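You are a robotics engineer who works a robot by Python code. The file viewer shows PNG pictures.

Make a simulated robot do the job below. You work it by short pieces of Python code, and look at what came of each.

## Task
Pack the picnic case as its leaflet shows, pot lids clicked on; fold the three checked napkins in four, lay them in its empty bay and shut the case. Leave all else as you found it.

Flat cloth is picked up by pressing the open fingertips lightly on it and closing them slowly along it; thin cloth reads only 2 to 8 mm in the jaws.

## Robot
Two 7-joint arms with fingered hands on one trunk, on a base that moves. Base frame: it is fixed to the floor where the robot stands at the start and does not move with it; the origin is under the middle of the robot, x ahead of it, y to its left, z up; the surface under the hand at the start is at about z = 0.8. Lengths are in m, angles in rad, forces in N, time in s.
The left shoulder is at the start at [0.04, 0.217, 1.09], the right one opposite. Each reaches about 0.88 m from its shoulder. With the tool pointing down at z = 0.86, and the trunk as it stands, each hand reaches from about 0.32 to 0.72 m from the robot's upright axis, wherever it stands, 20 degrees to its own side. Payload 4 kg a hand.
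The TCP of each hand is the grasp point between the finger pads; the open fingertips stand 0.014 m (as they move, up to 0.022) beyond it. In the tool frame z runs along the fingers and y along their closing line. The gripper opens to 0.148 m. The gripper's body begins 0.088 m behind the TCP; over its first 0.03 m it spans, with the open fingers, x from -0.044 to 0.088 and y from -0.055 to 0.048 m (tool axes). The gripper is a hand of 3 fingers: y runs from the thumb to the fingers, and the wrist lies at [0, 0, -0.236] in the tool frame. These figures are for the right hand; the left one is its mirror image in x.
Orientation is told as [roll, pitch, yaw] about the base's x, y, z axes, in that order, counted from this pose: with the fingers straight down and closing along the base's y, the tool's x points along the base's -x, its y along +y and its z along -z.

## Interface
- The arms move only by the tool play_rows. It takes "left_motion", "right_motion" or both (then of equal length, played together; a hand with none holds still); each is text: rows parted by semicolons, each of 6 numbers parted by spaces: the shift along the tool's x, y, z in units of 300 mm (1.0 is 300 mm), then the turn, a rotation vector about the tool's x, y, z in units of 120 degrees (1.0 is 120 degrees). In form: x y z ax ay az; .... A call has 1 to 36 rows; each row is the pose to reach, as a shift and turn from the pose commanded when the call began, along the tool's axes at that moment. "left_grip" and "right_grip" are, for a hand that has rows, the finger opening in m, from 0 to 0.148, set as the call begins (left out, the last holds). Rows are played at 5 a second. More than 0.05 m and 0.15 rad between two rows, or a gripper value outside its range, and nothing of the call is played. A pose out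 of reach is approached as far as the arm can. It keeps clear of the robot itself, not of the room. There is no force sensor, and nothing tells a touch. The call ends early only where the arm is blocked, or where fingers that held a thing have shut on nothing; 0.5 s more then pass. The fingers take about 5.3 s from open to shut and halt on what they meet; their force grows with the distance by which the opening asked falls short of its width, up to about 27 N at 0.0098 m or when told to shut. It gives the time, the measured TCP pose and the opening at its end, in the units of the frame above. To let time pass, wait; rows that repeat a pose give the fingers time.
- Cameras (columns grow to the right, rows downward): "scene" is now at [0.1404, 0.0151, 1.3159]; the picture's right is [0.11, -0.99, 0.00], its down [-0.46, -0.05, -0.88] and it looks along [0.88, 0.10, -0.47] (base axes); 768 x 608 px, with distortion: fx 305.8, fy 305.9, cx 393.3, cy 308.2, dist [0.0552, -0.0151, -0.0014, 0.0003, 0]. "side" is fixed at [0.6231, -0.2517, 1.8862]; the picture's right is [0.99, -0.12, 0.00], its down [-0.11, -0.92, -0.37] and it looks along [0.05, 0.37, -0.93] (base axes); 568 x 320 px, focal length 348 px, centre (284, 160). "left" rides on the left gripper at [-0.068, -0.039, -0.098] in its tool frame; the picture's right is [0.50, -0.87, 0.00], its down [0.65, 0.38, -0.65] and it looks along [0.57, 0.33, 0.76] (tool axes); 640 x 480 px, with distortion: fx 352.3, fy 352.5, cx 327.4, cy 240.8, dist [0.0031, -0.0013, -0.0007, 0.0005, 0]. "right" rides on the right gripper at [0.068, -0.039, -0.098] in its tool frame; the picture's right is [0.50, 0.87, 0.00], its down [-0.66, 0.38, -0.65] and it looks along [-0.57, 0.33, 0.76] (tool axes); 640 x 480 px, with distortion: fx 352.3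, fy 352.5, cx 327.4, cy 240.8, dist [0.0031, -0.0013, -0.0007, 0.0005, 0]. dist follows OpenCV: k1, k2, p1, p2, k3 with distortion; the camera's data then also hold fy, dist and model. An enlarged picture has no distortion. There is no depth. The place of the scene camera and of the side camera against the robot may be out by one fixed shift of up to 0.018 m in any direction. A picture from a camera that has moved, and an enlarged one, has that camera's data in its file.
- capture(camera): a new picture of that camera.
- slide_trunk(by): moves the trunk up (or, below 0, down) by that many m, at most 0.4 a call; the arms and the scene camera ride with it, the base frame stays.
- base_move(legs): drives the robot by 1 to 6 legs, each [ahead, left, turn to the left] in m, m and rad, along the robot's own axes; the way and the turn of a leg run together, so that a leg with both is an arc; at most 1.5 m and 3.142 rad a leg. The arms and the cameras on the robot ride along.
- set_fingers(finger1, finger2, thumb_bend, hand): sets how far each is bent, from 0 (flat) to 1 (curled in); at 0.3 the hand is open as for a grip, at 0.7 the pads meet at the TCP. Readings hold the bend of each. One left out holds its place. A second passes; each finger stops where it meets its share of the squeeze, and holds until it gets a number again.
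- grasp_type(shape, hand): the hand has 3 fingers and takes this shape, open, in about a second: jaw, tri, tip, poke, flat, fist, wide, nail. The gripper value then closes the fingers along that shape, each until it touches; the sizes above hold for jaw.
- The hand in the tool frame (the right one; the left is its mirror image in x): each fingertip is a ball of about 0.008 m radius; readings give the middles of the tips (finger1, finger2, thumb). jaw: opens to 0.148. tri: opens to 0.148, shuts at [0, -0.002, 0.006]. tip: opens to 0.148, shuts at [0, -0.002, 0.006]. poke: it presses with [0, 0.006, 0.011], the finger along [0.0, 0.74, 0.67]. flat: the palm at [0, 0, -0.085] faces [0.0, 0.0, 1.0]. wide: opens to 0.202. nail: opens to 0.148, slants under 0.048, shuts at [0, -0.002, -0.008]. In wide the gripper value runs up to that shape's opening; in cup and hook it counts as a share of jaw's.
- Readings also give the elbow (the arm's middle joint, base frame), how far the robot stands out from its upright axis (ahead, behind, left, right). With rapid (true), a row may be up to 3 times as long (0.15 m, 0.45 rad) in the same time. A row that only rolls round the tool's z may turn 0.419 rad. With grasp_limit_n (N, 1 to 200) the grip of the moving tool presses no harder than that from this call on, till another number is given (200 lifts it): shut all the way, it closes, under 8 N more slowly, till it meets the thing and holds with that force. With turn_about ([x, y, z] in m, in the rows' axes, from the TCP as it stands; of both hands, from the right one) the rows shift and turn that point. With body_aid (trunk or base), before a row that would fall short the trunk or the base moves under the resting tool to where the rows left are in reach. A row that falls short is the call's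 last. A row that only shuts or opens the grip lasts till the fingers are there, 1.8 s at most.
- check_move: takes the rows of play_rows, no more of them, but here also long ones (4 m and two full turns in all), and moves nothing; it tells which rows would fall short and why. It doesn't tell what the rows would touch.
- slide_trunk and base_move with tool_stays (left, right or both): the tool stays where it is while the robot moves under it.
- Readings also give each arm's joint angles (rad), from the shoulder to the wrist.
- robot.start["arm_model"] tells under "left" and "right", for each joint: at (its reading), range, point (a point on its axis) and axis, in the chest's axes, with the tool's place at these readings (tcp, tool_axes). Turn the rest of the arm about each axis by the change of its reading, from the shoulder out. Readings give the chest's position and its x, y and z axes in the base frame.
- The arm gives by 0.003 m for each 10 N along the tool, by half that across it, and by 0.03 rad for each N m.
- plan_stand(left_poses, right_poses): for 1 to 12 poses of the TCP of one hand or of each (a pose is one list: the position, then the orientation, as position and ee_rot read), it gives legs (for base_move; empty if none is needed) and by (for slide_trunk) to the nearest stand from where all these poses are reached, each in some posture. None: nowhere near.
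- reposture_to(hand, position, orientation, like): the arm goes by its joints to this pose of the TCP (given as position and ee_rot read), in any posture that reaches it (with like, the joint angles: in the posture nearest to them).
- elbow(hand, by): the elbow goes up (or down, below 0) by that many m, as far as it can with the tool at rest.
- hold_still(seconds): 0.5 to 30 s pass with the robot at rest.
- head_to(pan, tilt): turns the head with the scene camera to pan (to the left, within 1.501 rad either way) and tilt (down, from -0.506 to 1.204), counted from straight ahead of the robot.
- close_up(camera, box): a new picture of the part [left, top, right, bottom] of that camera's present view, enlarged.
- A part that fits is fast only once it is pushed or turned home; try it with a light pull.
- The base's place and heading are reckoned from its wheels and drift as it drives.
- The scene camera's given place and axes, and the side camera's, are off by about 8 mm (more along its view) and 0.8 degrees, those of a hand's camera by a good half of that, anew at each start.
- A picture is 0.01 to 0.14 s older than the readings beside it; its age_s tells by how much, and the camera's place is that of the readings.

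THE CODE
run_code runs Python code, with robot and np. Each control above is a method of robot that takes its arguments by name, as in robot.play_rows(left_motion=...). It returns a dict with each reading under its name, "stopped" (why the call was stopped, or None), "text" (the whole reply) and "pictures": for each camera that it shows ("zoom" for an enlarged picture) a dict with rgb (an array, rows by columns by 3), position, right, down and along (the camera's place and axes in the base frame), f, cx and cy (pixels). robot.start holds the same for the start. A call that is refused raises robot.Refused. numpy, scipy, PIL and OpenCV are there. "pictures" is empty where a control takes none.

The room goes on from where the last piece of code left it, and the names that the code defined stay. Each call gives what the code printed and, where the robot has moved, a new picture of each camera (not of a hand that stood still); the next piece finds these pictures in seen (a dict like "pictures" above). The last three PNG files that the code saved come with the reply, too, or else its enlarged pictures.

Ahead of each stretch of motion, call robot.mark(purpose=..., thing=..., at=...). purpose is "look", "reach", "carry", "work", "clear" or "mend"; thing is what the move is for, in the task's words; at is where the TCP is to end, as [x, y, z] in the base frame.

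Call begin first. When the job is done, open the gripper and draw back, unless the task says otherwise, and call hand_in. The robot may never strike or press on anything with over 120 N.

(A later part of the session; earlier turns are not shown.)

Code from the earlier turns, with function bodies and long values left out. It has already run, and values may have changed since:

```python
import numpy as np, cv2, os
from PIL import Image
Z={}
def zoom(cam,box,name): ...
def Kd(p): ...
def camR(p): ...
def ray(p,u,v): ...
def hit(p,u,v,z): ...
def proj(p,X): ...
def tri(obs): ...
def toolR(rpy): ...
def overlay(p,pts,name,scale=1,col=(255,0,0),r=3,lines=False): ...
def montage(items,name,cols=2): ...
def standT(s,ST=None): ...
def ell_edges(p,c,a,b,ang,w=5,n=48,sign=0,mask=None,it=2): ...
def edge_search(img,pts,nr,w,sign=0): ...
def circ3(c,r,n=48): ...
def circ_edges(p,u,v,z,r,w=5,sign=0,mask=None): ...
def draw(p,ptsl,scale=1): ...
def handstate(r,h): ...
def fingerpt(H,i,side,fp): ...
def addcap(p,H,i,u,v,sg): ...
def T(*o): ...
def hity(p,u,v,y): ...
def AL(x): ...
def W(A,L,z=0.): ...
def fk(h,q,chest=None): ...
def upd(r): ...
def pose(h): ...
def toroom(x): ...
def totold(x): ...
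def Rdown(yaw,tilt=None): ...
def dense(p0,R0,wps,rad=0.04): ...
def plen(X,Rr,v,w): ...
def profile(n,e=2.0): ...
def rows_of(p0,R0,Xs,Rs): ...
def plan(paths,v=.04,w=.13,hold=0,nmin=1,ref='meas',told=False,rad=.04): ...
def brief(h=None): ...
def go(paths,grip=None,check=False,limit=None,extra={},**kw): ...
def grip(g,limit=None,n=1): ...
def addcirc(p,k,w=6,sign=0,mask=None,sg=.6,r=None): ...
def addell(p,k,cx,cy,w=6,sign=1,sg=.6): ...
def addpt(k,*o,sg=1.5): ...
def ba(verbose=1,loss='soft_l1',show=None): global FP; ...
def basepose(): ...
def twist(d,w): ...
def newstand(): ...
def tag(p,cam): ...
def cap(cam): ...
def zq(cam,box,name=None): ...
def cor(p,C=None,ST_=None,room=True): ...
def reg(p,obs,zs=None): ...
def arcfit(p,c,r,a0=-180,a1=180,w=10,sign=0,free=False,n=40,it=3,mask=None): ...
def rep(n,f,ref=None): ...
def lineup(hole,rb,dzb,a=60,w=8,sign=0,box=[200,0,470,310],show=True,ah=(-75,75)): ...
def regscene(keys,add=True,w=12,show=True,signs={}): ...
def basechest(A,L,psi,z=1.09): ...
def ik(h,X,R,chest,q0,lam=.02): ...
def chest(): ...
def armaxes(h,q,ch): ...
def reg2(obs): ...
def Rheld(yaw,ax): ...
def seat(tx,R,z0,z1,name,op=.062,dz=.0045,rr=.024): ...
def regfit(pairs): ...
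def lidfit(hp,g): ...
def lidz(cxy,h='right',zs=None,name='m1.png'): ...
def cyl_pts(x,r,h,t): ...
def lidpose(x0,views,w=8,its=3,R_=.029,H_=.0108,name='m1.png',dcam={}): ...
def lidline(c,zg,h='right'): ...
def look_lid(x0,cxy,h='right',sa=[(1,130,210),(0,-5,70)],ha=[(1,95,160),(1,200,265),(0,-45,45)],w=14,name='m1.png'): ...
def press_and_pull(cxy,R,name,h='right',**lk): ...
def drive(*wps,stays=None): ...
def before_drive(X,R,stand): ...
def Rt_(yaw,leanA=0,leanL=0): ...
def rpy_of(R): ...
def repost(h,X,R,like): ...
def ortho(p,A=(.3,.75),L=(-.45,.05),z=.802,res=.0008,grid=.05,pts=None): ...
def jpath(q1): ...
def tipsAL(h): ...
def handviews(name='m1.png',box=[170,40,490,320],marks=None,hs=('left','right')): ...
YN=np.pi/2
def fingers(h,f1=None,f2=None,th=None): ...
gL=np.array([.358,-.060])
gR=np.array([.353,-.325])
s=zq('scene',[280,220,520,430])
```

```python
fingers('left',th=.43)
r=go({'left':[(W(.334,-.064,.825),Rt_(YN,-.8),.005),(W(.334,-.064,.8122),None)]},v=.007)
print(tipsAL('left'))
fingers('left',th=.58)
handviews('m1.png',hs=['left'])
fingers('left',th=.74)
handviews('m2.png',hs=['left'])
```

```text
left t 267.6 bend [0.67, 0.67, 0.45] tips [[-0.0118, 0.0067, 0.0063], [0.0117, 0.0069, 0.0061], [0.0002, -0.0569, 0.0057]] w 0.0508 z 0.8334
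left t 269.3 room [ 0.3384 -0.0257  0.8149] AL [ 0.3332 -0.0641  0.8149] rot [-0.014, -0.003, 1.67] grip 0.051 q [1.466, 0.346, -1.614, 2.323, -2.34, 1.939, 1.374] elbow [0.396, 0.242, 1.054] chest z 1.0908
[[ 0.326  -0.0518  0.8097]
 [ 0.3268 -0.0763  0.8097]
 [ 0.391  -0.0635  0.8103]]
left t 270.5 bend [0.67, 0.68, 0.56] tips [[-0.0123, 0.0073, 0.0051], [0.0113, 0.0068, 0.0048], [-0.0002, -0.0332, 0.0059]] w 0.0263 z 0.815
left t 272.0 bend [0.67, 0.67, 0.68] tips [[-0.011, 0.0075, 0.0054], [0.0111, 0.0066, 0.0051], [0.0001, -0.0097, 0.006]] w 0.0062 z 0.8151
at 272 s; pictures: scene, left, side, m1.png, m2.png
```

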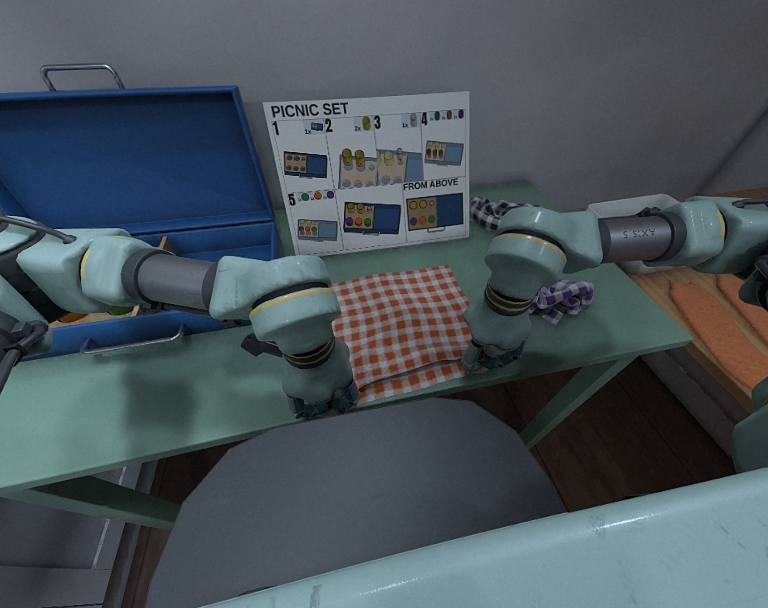

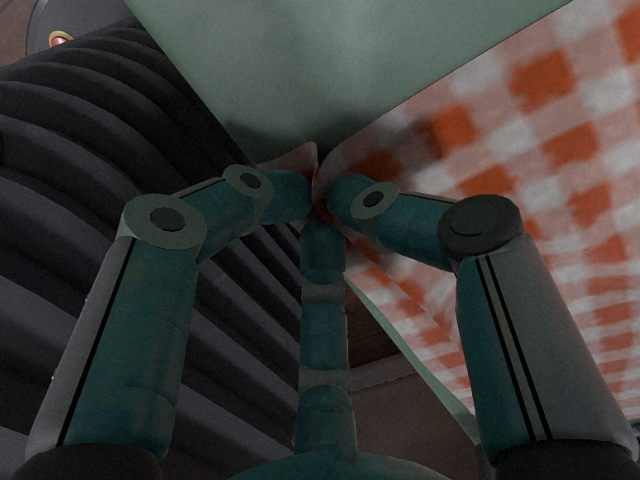

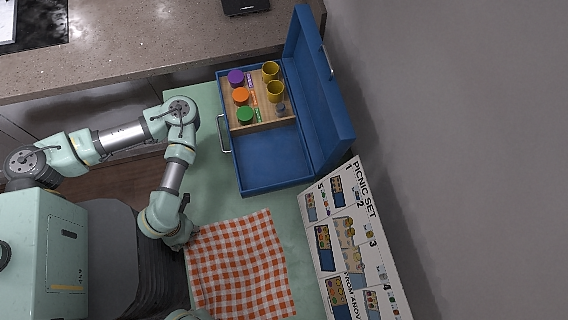

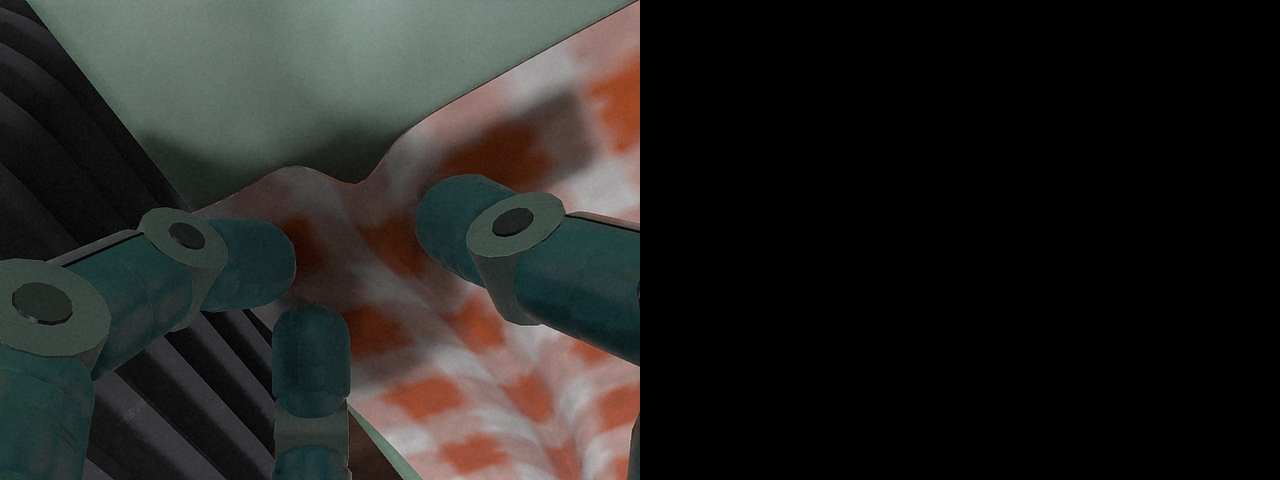

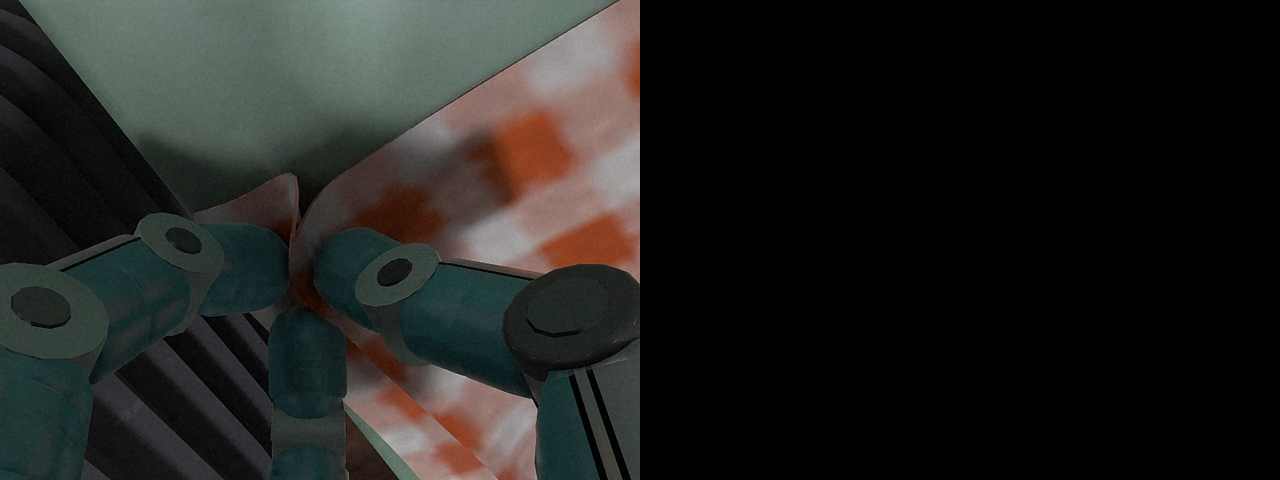

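```python
def topviews(name='m2.png',z=.802,A=(.28,.72),L=(-.48,.05),pts=None,sbox=[250,200,560,445]):
    s=zq('scene',sbox);d=zq('side',[150,170,340,320]);Z['ls'],Z['ld']=s,d
    montage([ortho(s,A,L,z,pts=pts),ortho(d,A,L,z,pts=pts)],name)
topviews('m1.png')
def both(wl,wr,RL=None,RR=None,**kw):
    RL=Rt_(YN) if RL is None else RL;RR=Rt_(YN) if RR is None else RR
    return go({'left':[(W(*w[:3]),RL)+tuple(w[3:]) for w in wl],'right':[(W(*w[:3]),RR)+tuple(w[3:]) for w in wr]},**kw)
robot.mark(purpose='work',thing='orange checked napkin',at=[float(v) for v in W(.545,-.34,.825)])
r=both([(.345,-.064,.86),(.39,-.066,.895),(.44,-.068,.90)],[(.362,-.327,.86),(.40,-.333,.895),(.44,-.338,.90)],v=.02,ref='cmd')
handviews('m3.png',box=[0,0,640,480]);topviews()
```

```text
left t 274.7 room [ 0.4455 -0.0181  0.9   ] AL [ 0.4405 -0.0687  0.9   ] rot [0.005, 0.002, 1.67] grip 0.0018 q [1.667, 0.374, -1.536, 1.941, -2.098, 1.953, 0.956] elbow [0.393, 0.252, 1.1259] chest z 1.0907
right t 274.7 room [ 0.4754 -0.2856  0.9004] AL [ 0.4399 -0.3378  0.9004] rot [-0.002, 0.002, 1.667] grip 0.0027 q [1.674, 0.862, -1.545, 2.075, -2.129, 1.997, 0.536] elbow [0.363, -0.549, 1.119] chest z 1.0907
at 275 s; pictures: scene, right, left, side, m1.png, m3.png, m2.png
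```

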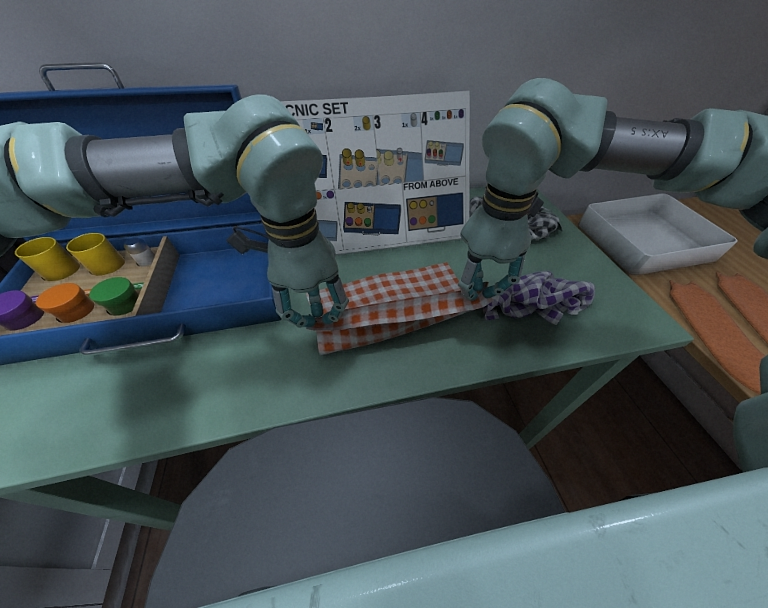

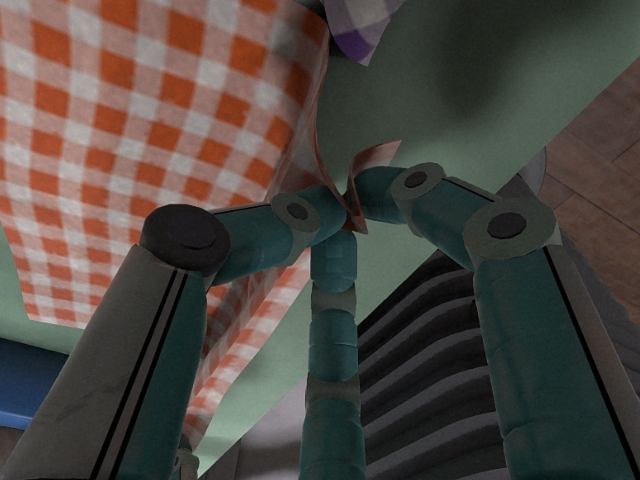

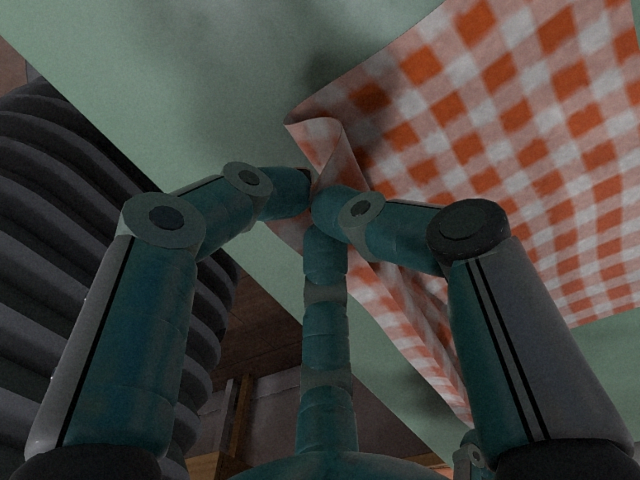

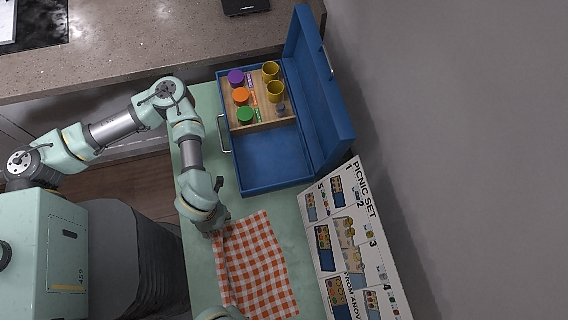

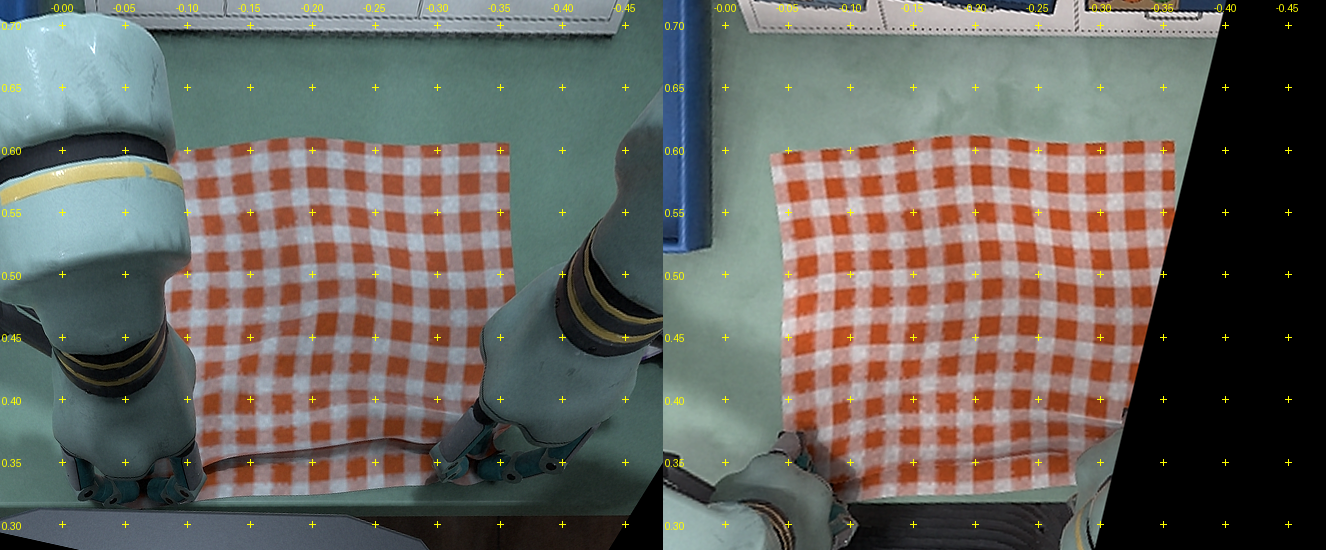

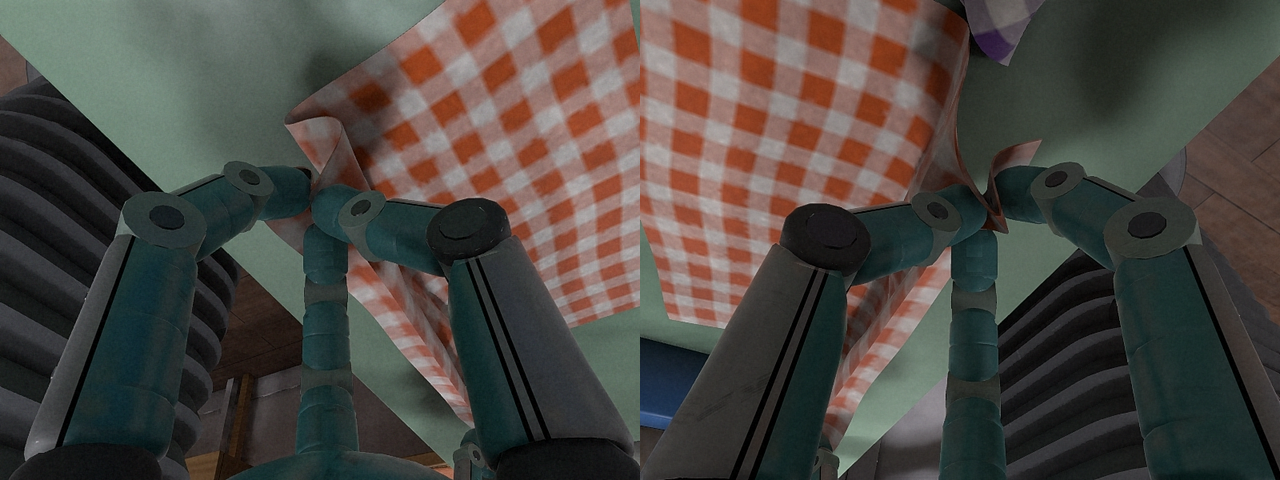

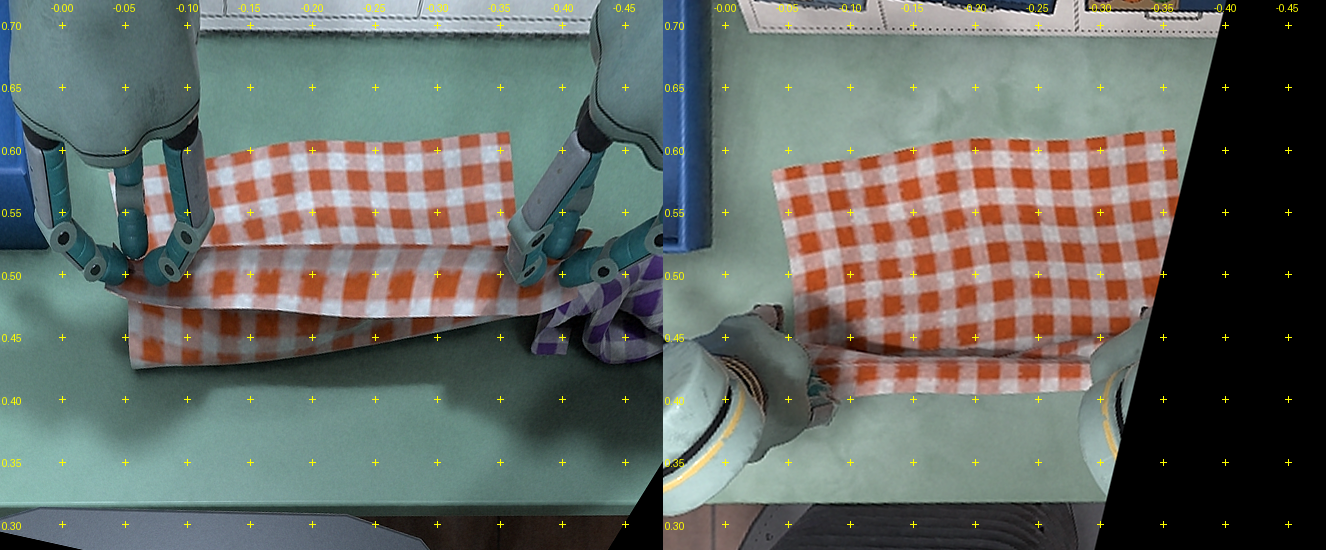

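```python
RF=Rt_(YN+.1,20)
r=both([(.48,-.068,.88),(.519,-.068,.832)],[(.50,-.341,.88),(.5475,-.343,.832)],RL=RF,RR=RF,v=.015,w=.08)
handviews('m3.png',box=[0,0,640,480]);topviews()
```

```text
left t 277.7 room [ 0.5233 -0.0085  0.8323] AL [ 0.5189 -0.068   0.8323] rot [0.347, -0.035, 1.765] grip 0.0022 q [1.567, 0.216, -1.684, 1.223, -1.908, 2.011, 0.457] elbow [0.411, 0.197, 1.087] chest z 1.0907
right t 277.7 room [ 0.5831 -0.2777  0.8327] AL [ 0.5477 -0.3422  0.8327] rot [0.347, -0.035, 1.766] grip 0.0032 q [1.614, 0.503, -1.785, 1.161, -1.967, 2.086, -0.194] elbow [0.43, -0.436, 1.1] chest z 1.0907
at 278 s; pictures: scene, right, left, side, m3.png, m2.png
```

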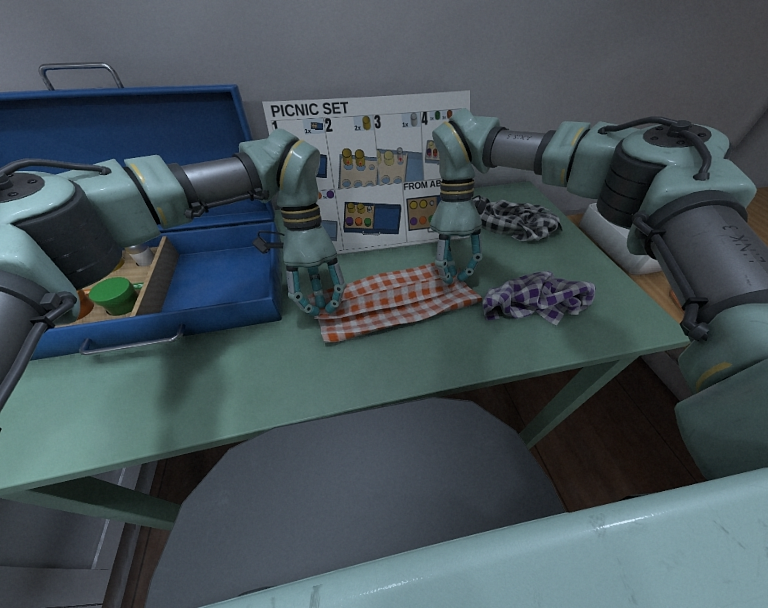

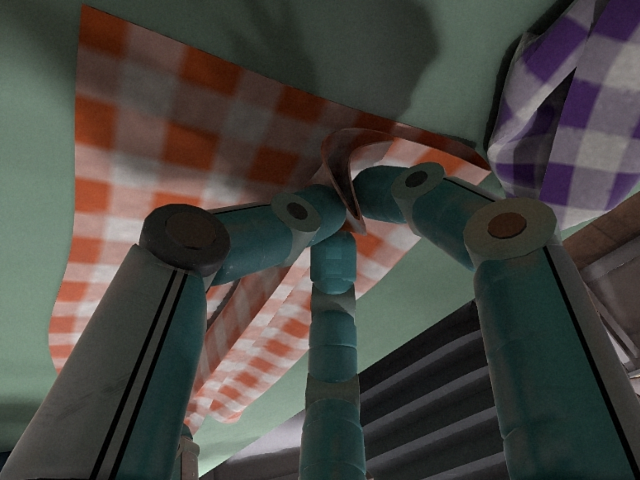

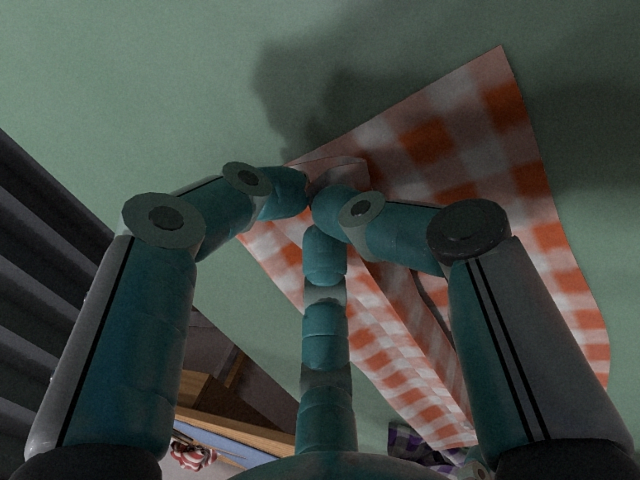

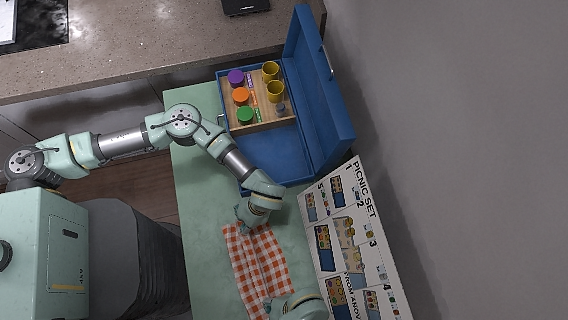

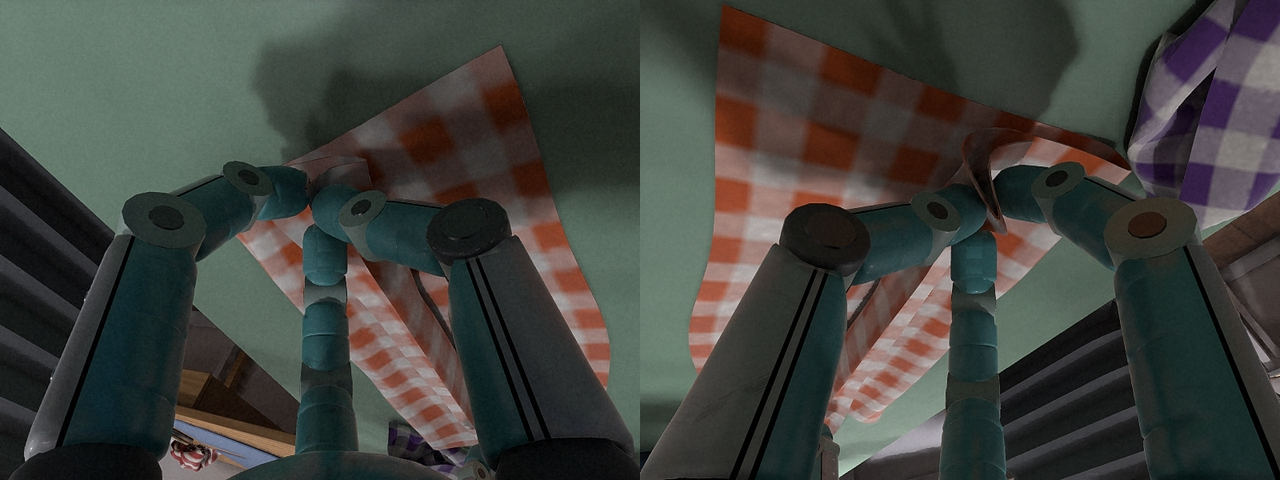

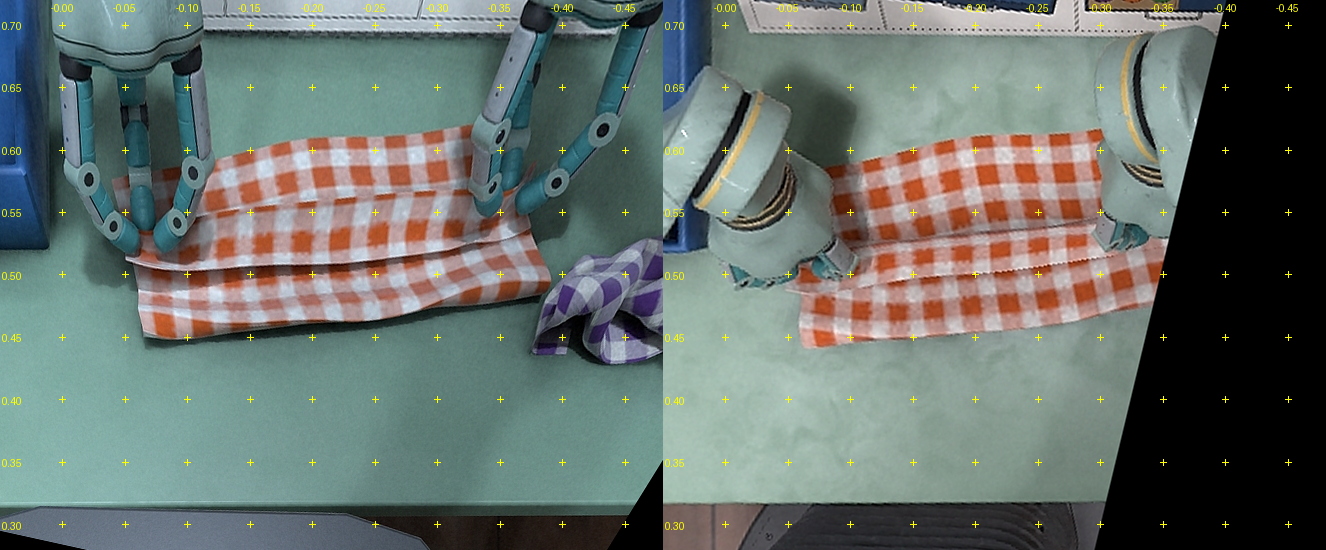

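```python
def bright(p,g=None):
    img=p['rgb'].astype(float);g=g or min(3.,215/np.percentile(img,98));return np.clip(img*g,0,255).astype(np.uint8)
a=zq('right',[240,70,520,280]);b=zq('left',[200,90,440,270]);c_=zq('scene',[300,285,380,350]);d=zq('scene',[420,255,500,320])
montage([bright(b),bright(a),bright(c_),bright(d)],'m1.png')
```

```text
at 278 s; pictures: m1.png
```

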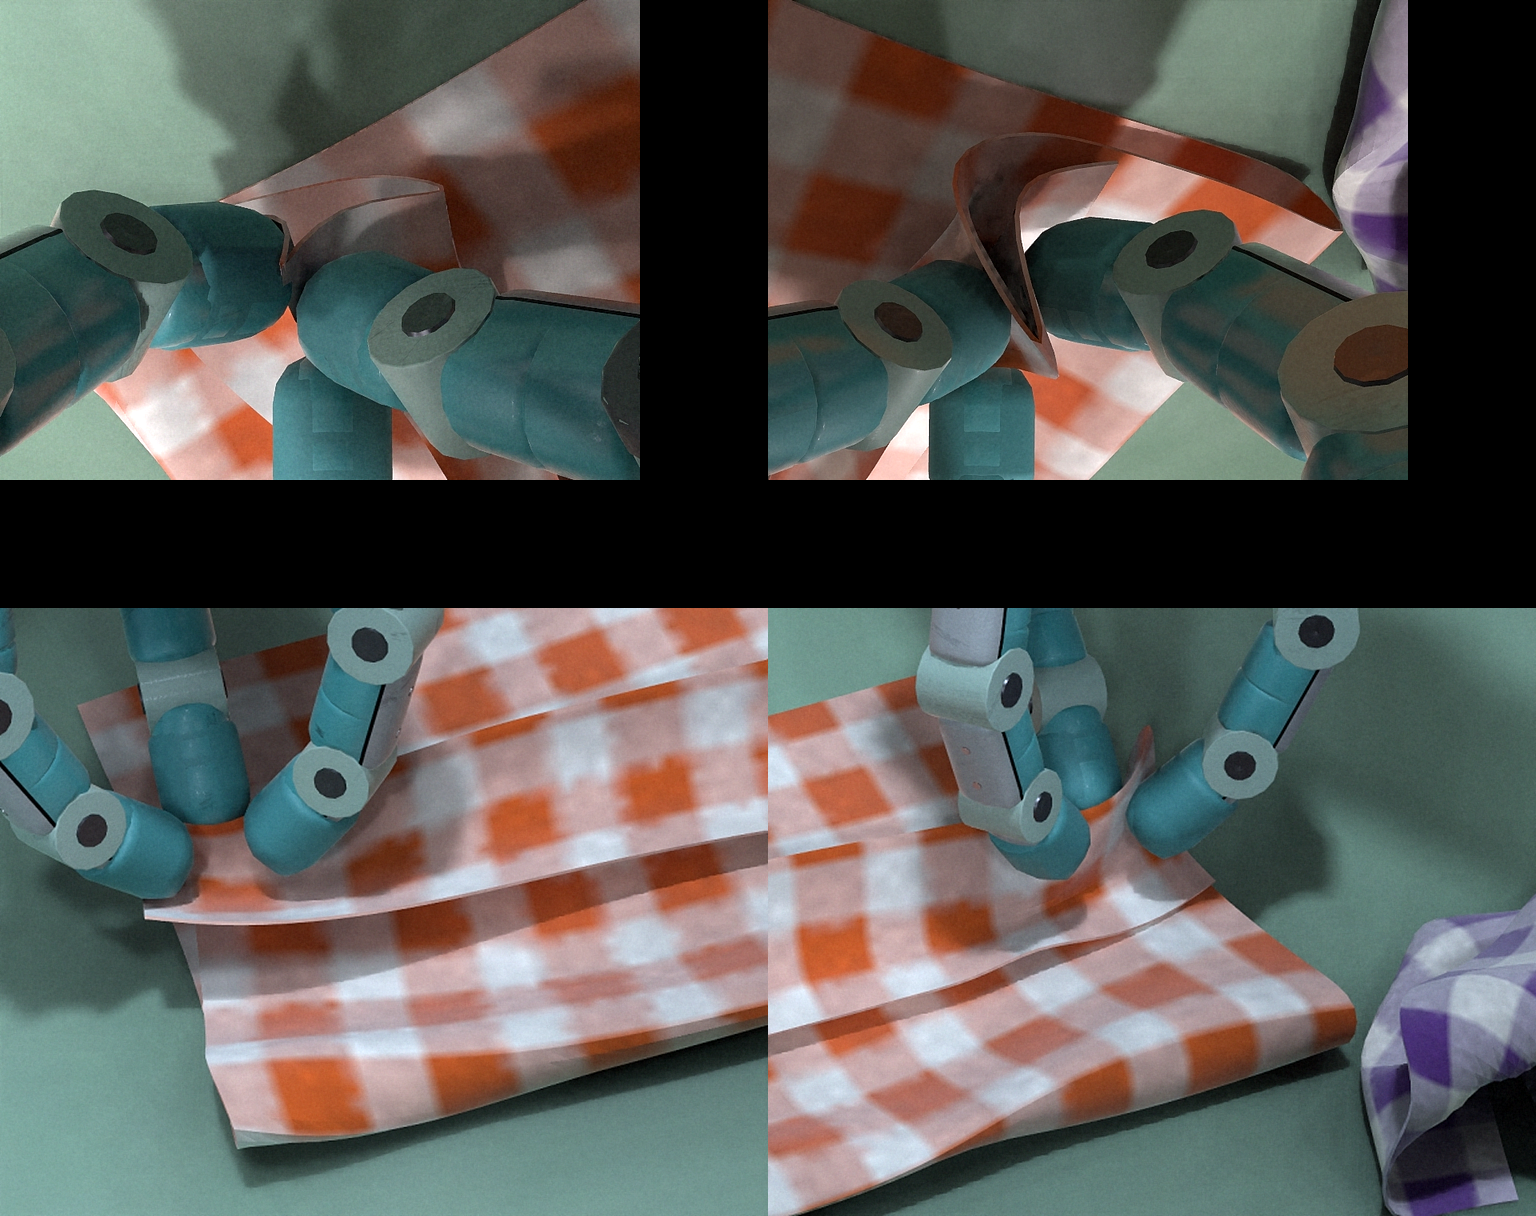

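```python
rf,lf=cap('right'),cap('left')
print([AL(hit(cor(rf),u,v,.801))[:2] for u,v in((82,7),(160,36),(245,68),(315,94),(378,117),(440,139),(488,165))])
print(AL(hit(cor(lf),501,45,.801)))
print('crease R',AL(T((a,1338-768,230),(d,1355-768,1020-608))[0]),'crease L',AL(hit(cor(c_),238,1143-608,.807)))
montage([ortho(lf,(.4,.66),(-.2,.0),.801,res=.0005),ortho(rf,(.4,.66),(-.42,-.22),.801,res=.0005)],'m1.png')
```

```text
[array([ 0.6251, -0.3591]), array([ 0.6085, -0.3617]), array([ 0.5859, -0.3651]), array([ 0.5623, -0.3688]), array([ 0.5358, -0.373 ]), array([ 0.5027, -0.3786]), array([ 0.4649, -0.3807])]
[ 0.5766 -0.0374  0.801 ]
crease R [ 0.481  -0.382   0.8145] crease L [ 0.4481 -0.0656  0.807 ]
at 278 s; pictures: m1.png
```

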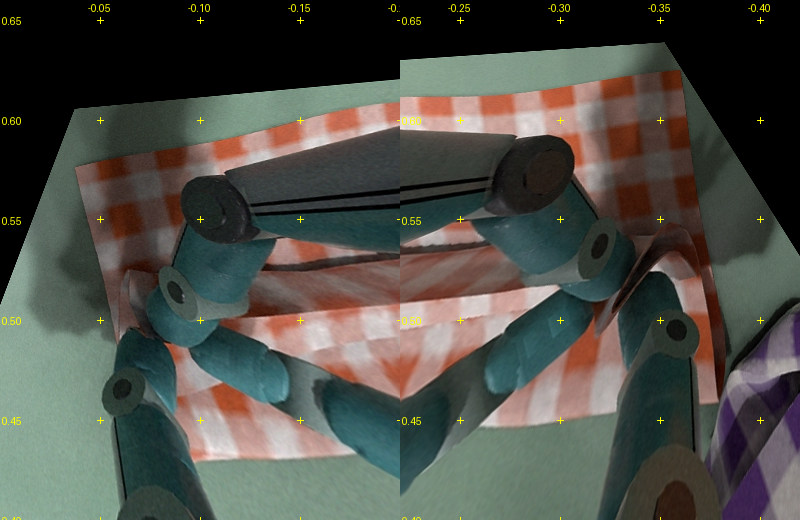

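```python
robot.mark(purpose='mend',thing='orange checked napkin',at=[float(v) for v in W(.39,-.319,1.1)])
LL,LR=-.046,-.319
r=both([(.49,-.055,.94,.08),(.385,LL,1.10)],[(.50,-.329,.94,.08),(.385,LR,1.10)],v=.028,hold=2)
handviews('m3.png',box=[0,0,640,480])
Image.fromarray(bright(zq('scene',[150,100,650,450]))).save('m1.png')
```

```text
left t 280.9 room [ 0.3871 -0.0016  1.0998] AL [ 0.3844 -0.0456  1.0998] rot [0.0, -0.004, 1.667] grip 0.0021 q [2.072, 0.407, -1.367, 1.887, -1.796, 2.232, 0.815] elbow [0.344, 0.26, 1.264] chest z 1.0906
right t 280.9 room [ 0.4181 -0.2732  1.0993] AL [ 0.3843 -0.319   1.0993] rot [-0.004, 0.002, 1.667] grip 0.0021 q [2.14, 0.785, -1.464, 1.983, -1.861, 2.347, 0.408] elbow [0.336, -0.531, 1.245] chest z 1.0906
at 283 s; pictures: scene, right, left, side, m3.png, m1.png
```

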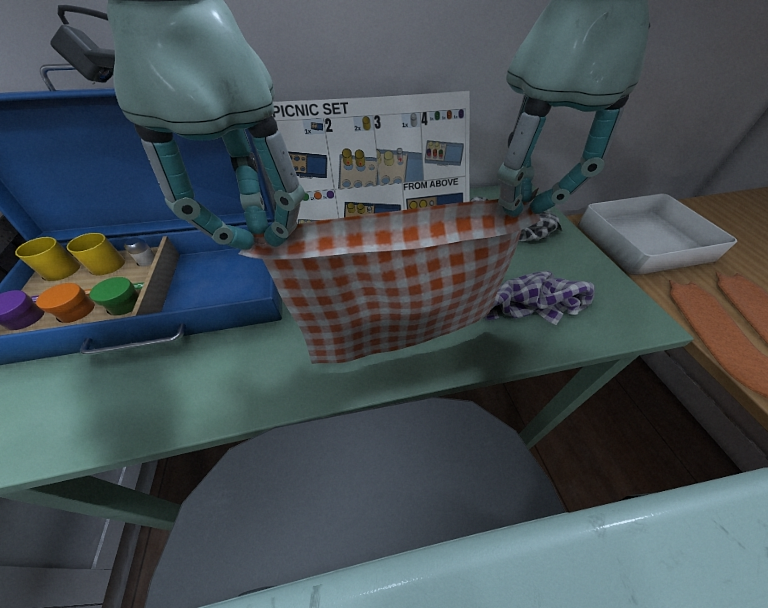

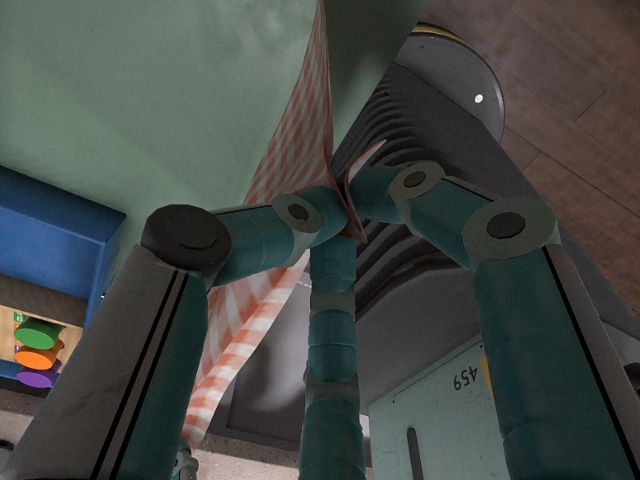

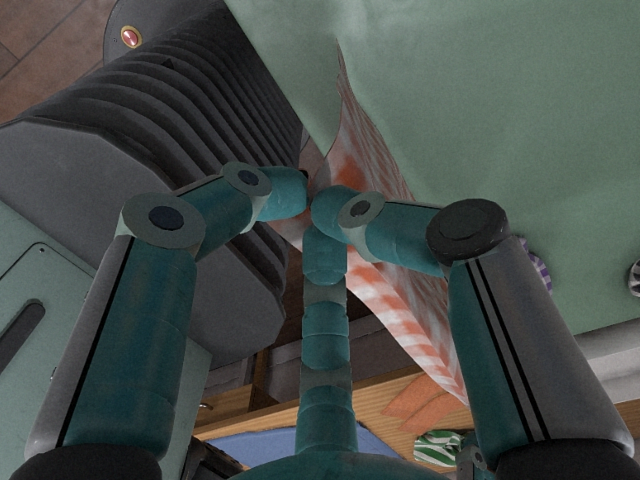

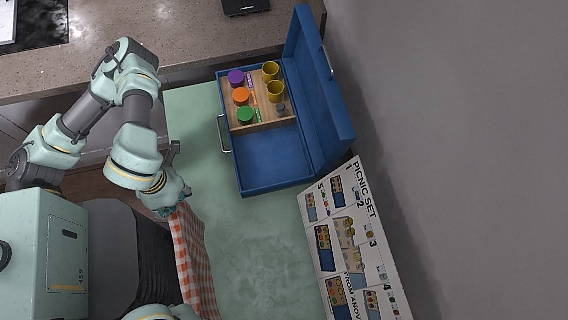

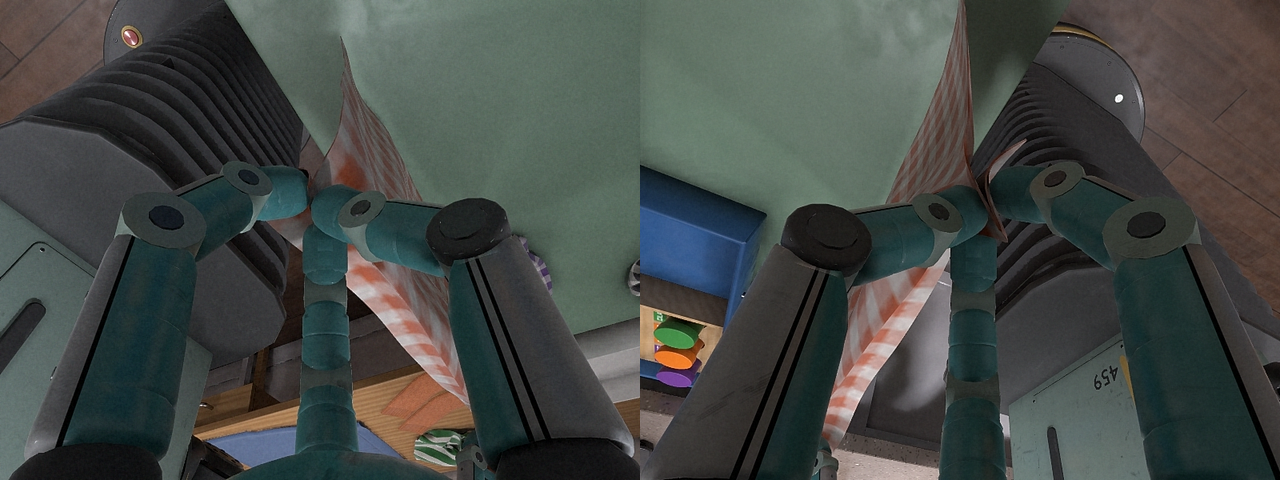

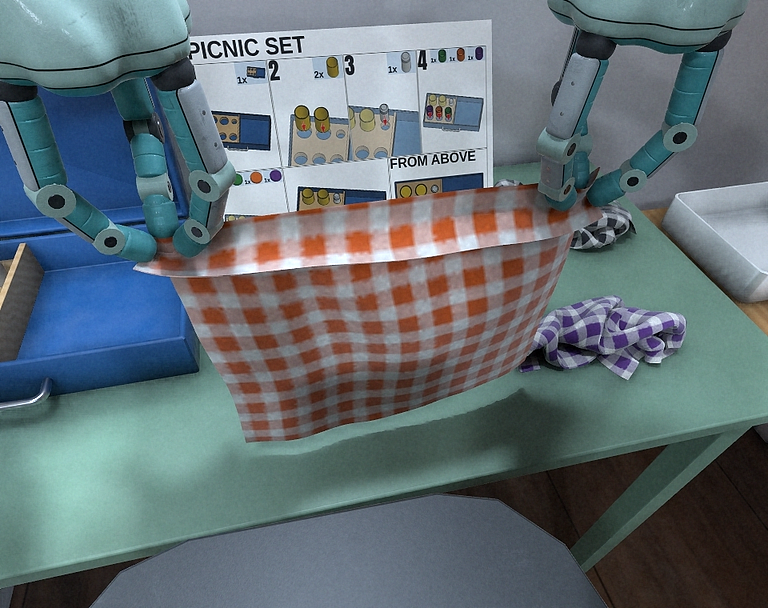

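```python
for h in ['left','right']:
    p,R=pose(h)
    print(h, AL(p))
ps=cap('scene'); pd=cap('side')
from PIL import Image
Image.fromarray(ps['rgb']).save('a.png'); Image.fromarray(pd['rgb']).resize((1136,640)).save('b.png')
```

```text
left [ 0.3866 -0.0506  1.0998]
right [ 0.3821 -0.324   1.0993]
at 283 s; pictures: a.png, b.png
```

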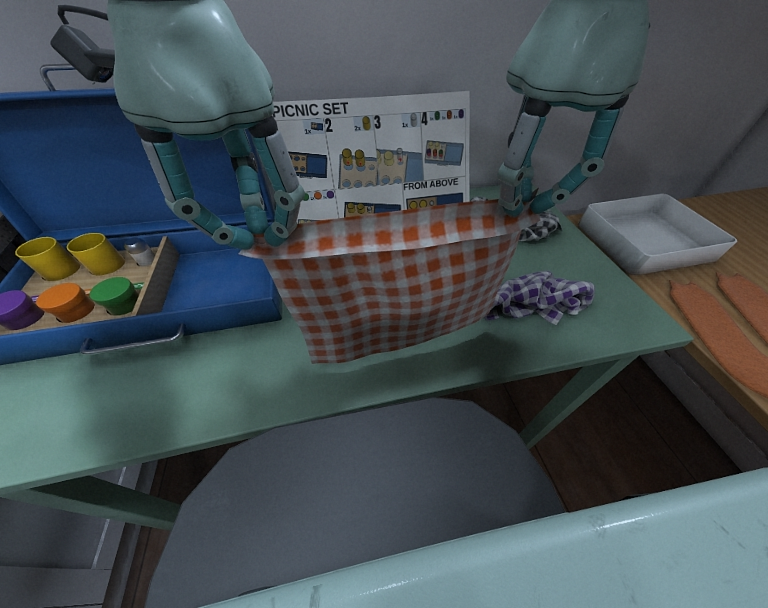

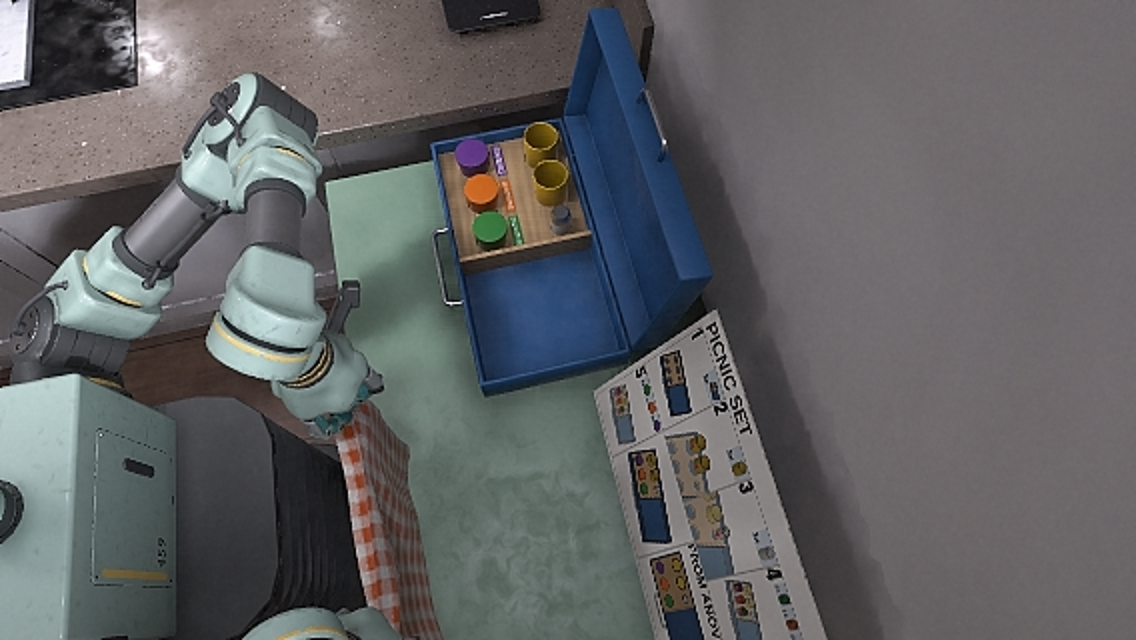

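```python
print(T((ps,313,364),(pd,204.5,223.5)))
robot.mark(purpose='work',thing='orange checked napkin',at=[float(x) for x in W(.565,-.18,.93)])
LL,LR=-.05,-.323
r=both([(.425,LL,1.072,.03),(.50,LL,1.005,.03),(.565,LL,.935)],[(.425,LR,1.072,.03),(.50,LR,1.005,.03),(.565,LR,.935)],v=.025)
topviews()
```

```text
(array([ 0.399 , -0.0003,  0.8235]), [0.0, 0.0])
left t 285.8 room [0.5672 0.0144 0.9354] AL [ 0.5652 -0.0502  0.9354] rot [0.0, -0.004, 1.667] grip 0.0021 q [1.778, 0.309, -1.644, 1.417, -2.009, 1.941, 0.492] elbow [0.395, 0.229, 1.163] chest z 1.0906
right t 285.8 room [ 0.5974 -0.2561  0.9344] AL [ 0.5644 -0.3224  0.9344] rot [0.002, 0.0, 1.668] grip 0.0021 q [1.777, 0.616, -1.644, 1.504, -2.066, 1.99, 0.209] elbow [0.408, -0.474, 1.154] chest z 1.0906
at 286 s; pictures: scene, right, left, side, m2.png
```

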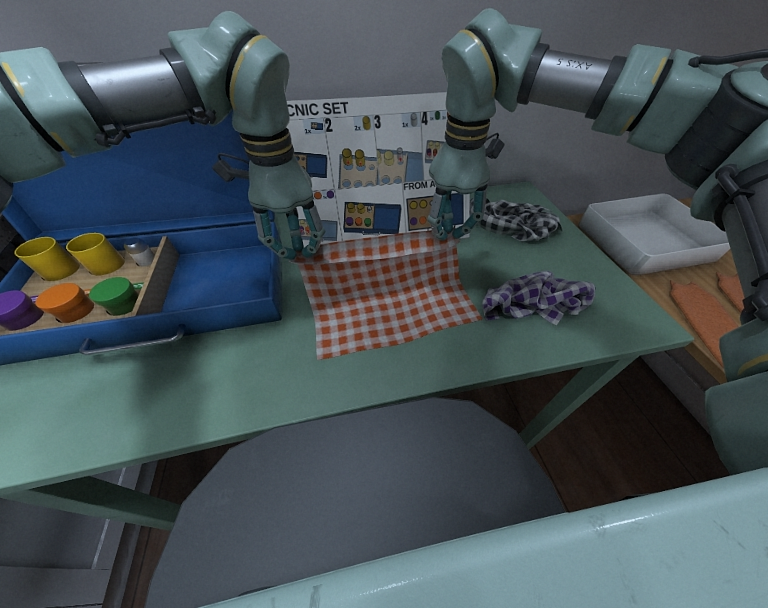

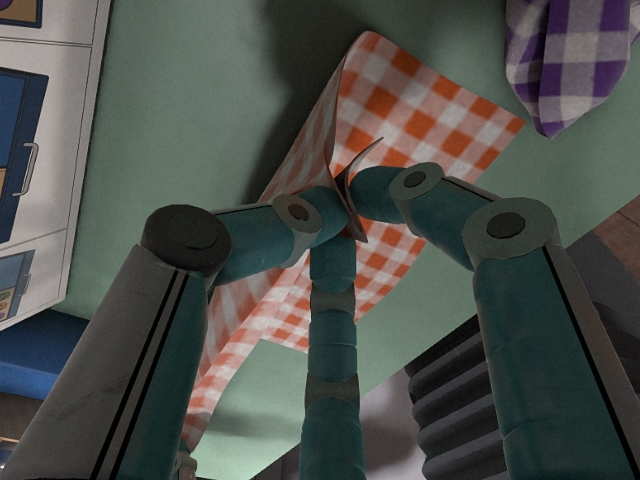

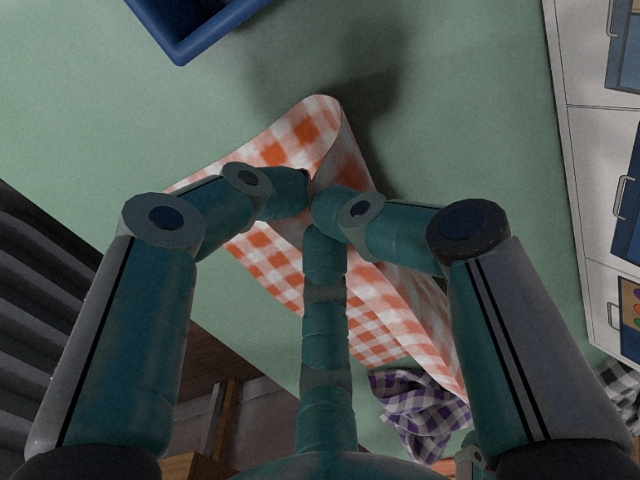

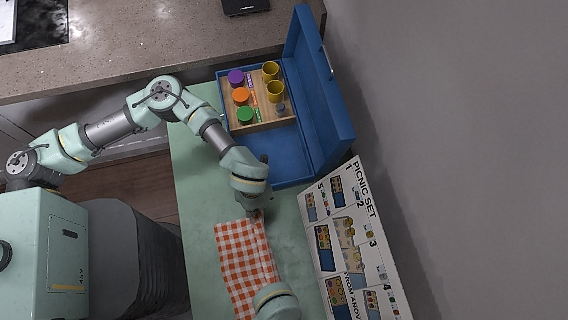

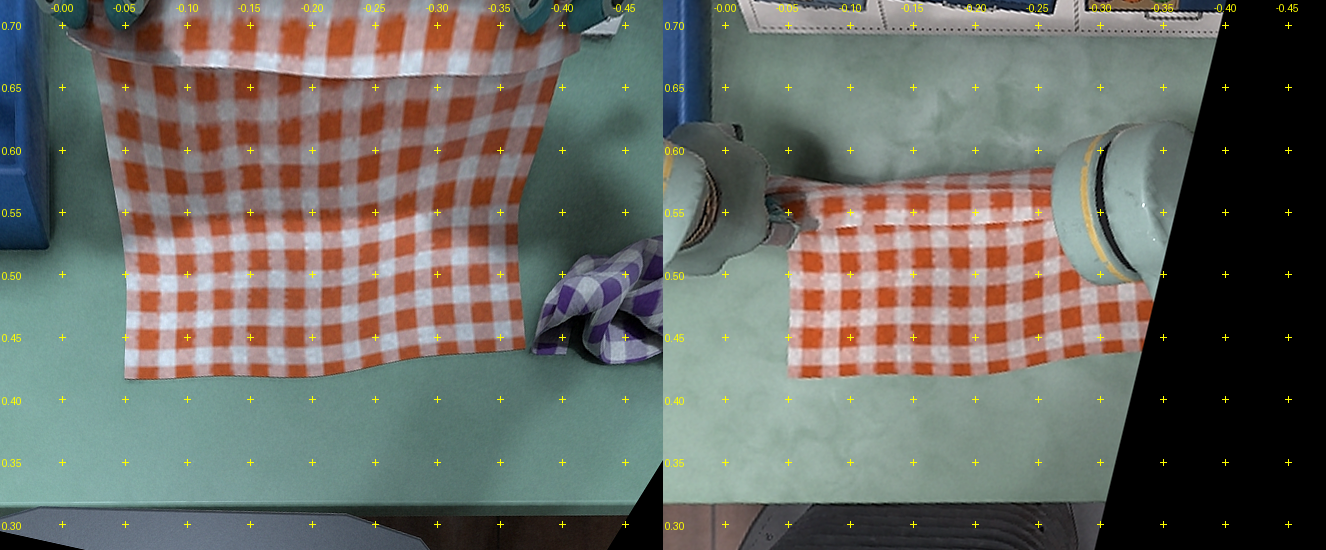

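```python
robot.mark(purpose='work',thing='orange checked napkin',at=[float(x) for x in W(.46,-.21,.85)])
r=both([(.562,-.066,.895,.02),(.50,-.074,.862,.02),(.452,-.074,.852)],[(.578,-.339,.895,.02),(.522,-.347,.862,.02),(.474,-.347,.852)],v=.02)
topviews()
```

```text
left t 288.7 room [ 0.4579 -0.023   0.8517] AL [ 0.4523 -0.075   0.8517] rot [0.002, 0.005, 1.669] grip 0.0021 q [1.583, 0.358, -1.593, 1.901, -2.164, 1.873, 0.969] elbow [0.397, 0.246, 1.096] chest z 1.0909
right t 288.7 room [ 0.5107 -0.2916  0.8526] AL [ 0.4742 -0.3478  0.8526] rot [0.0, 0.0, 1.667] grip 0.0021 q [1.607, 0.84, -1.623, 1.943, -2.154, 1.864, 0.487] elbow [0.369, -0.543, 1.1] chest z 1.0909
at 289 s; pictures: scene, right, left, side, m2.png
```

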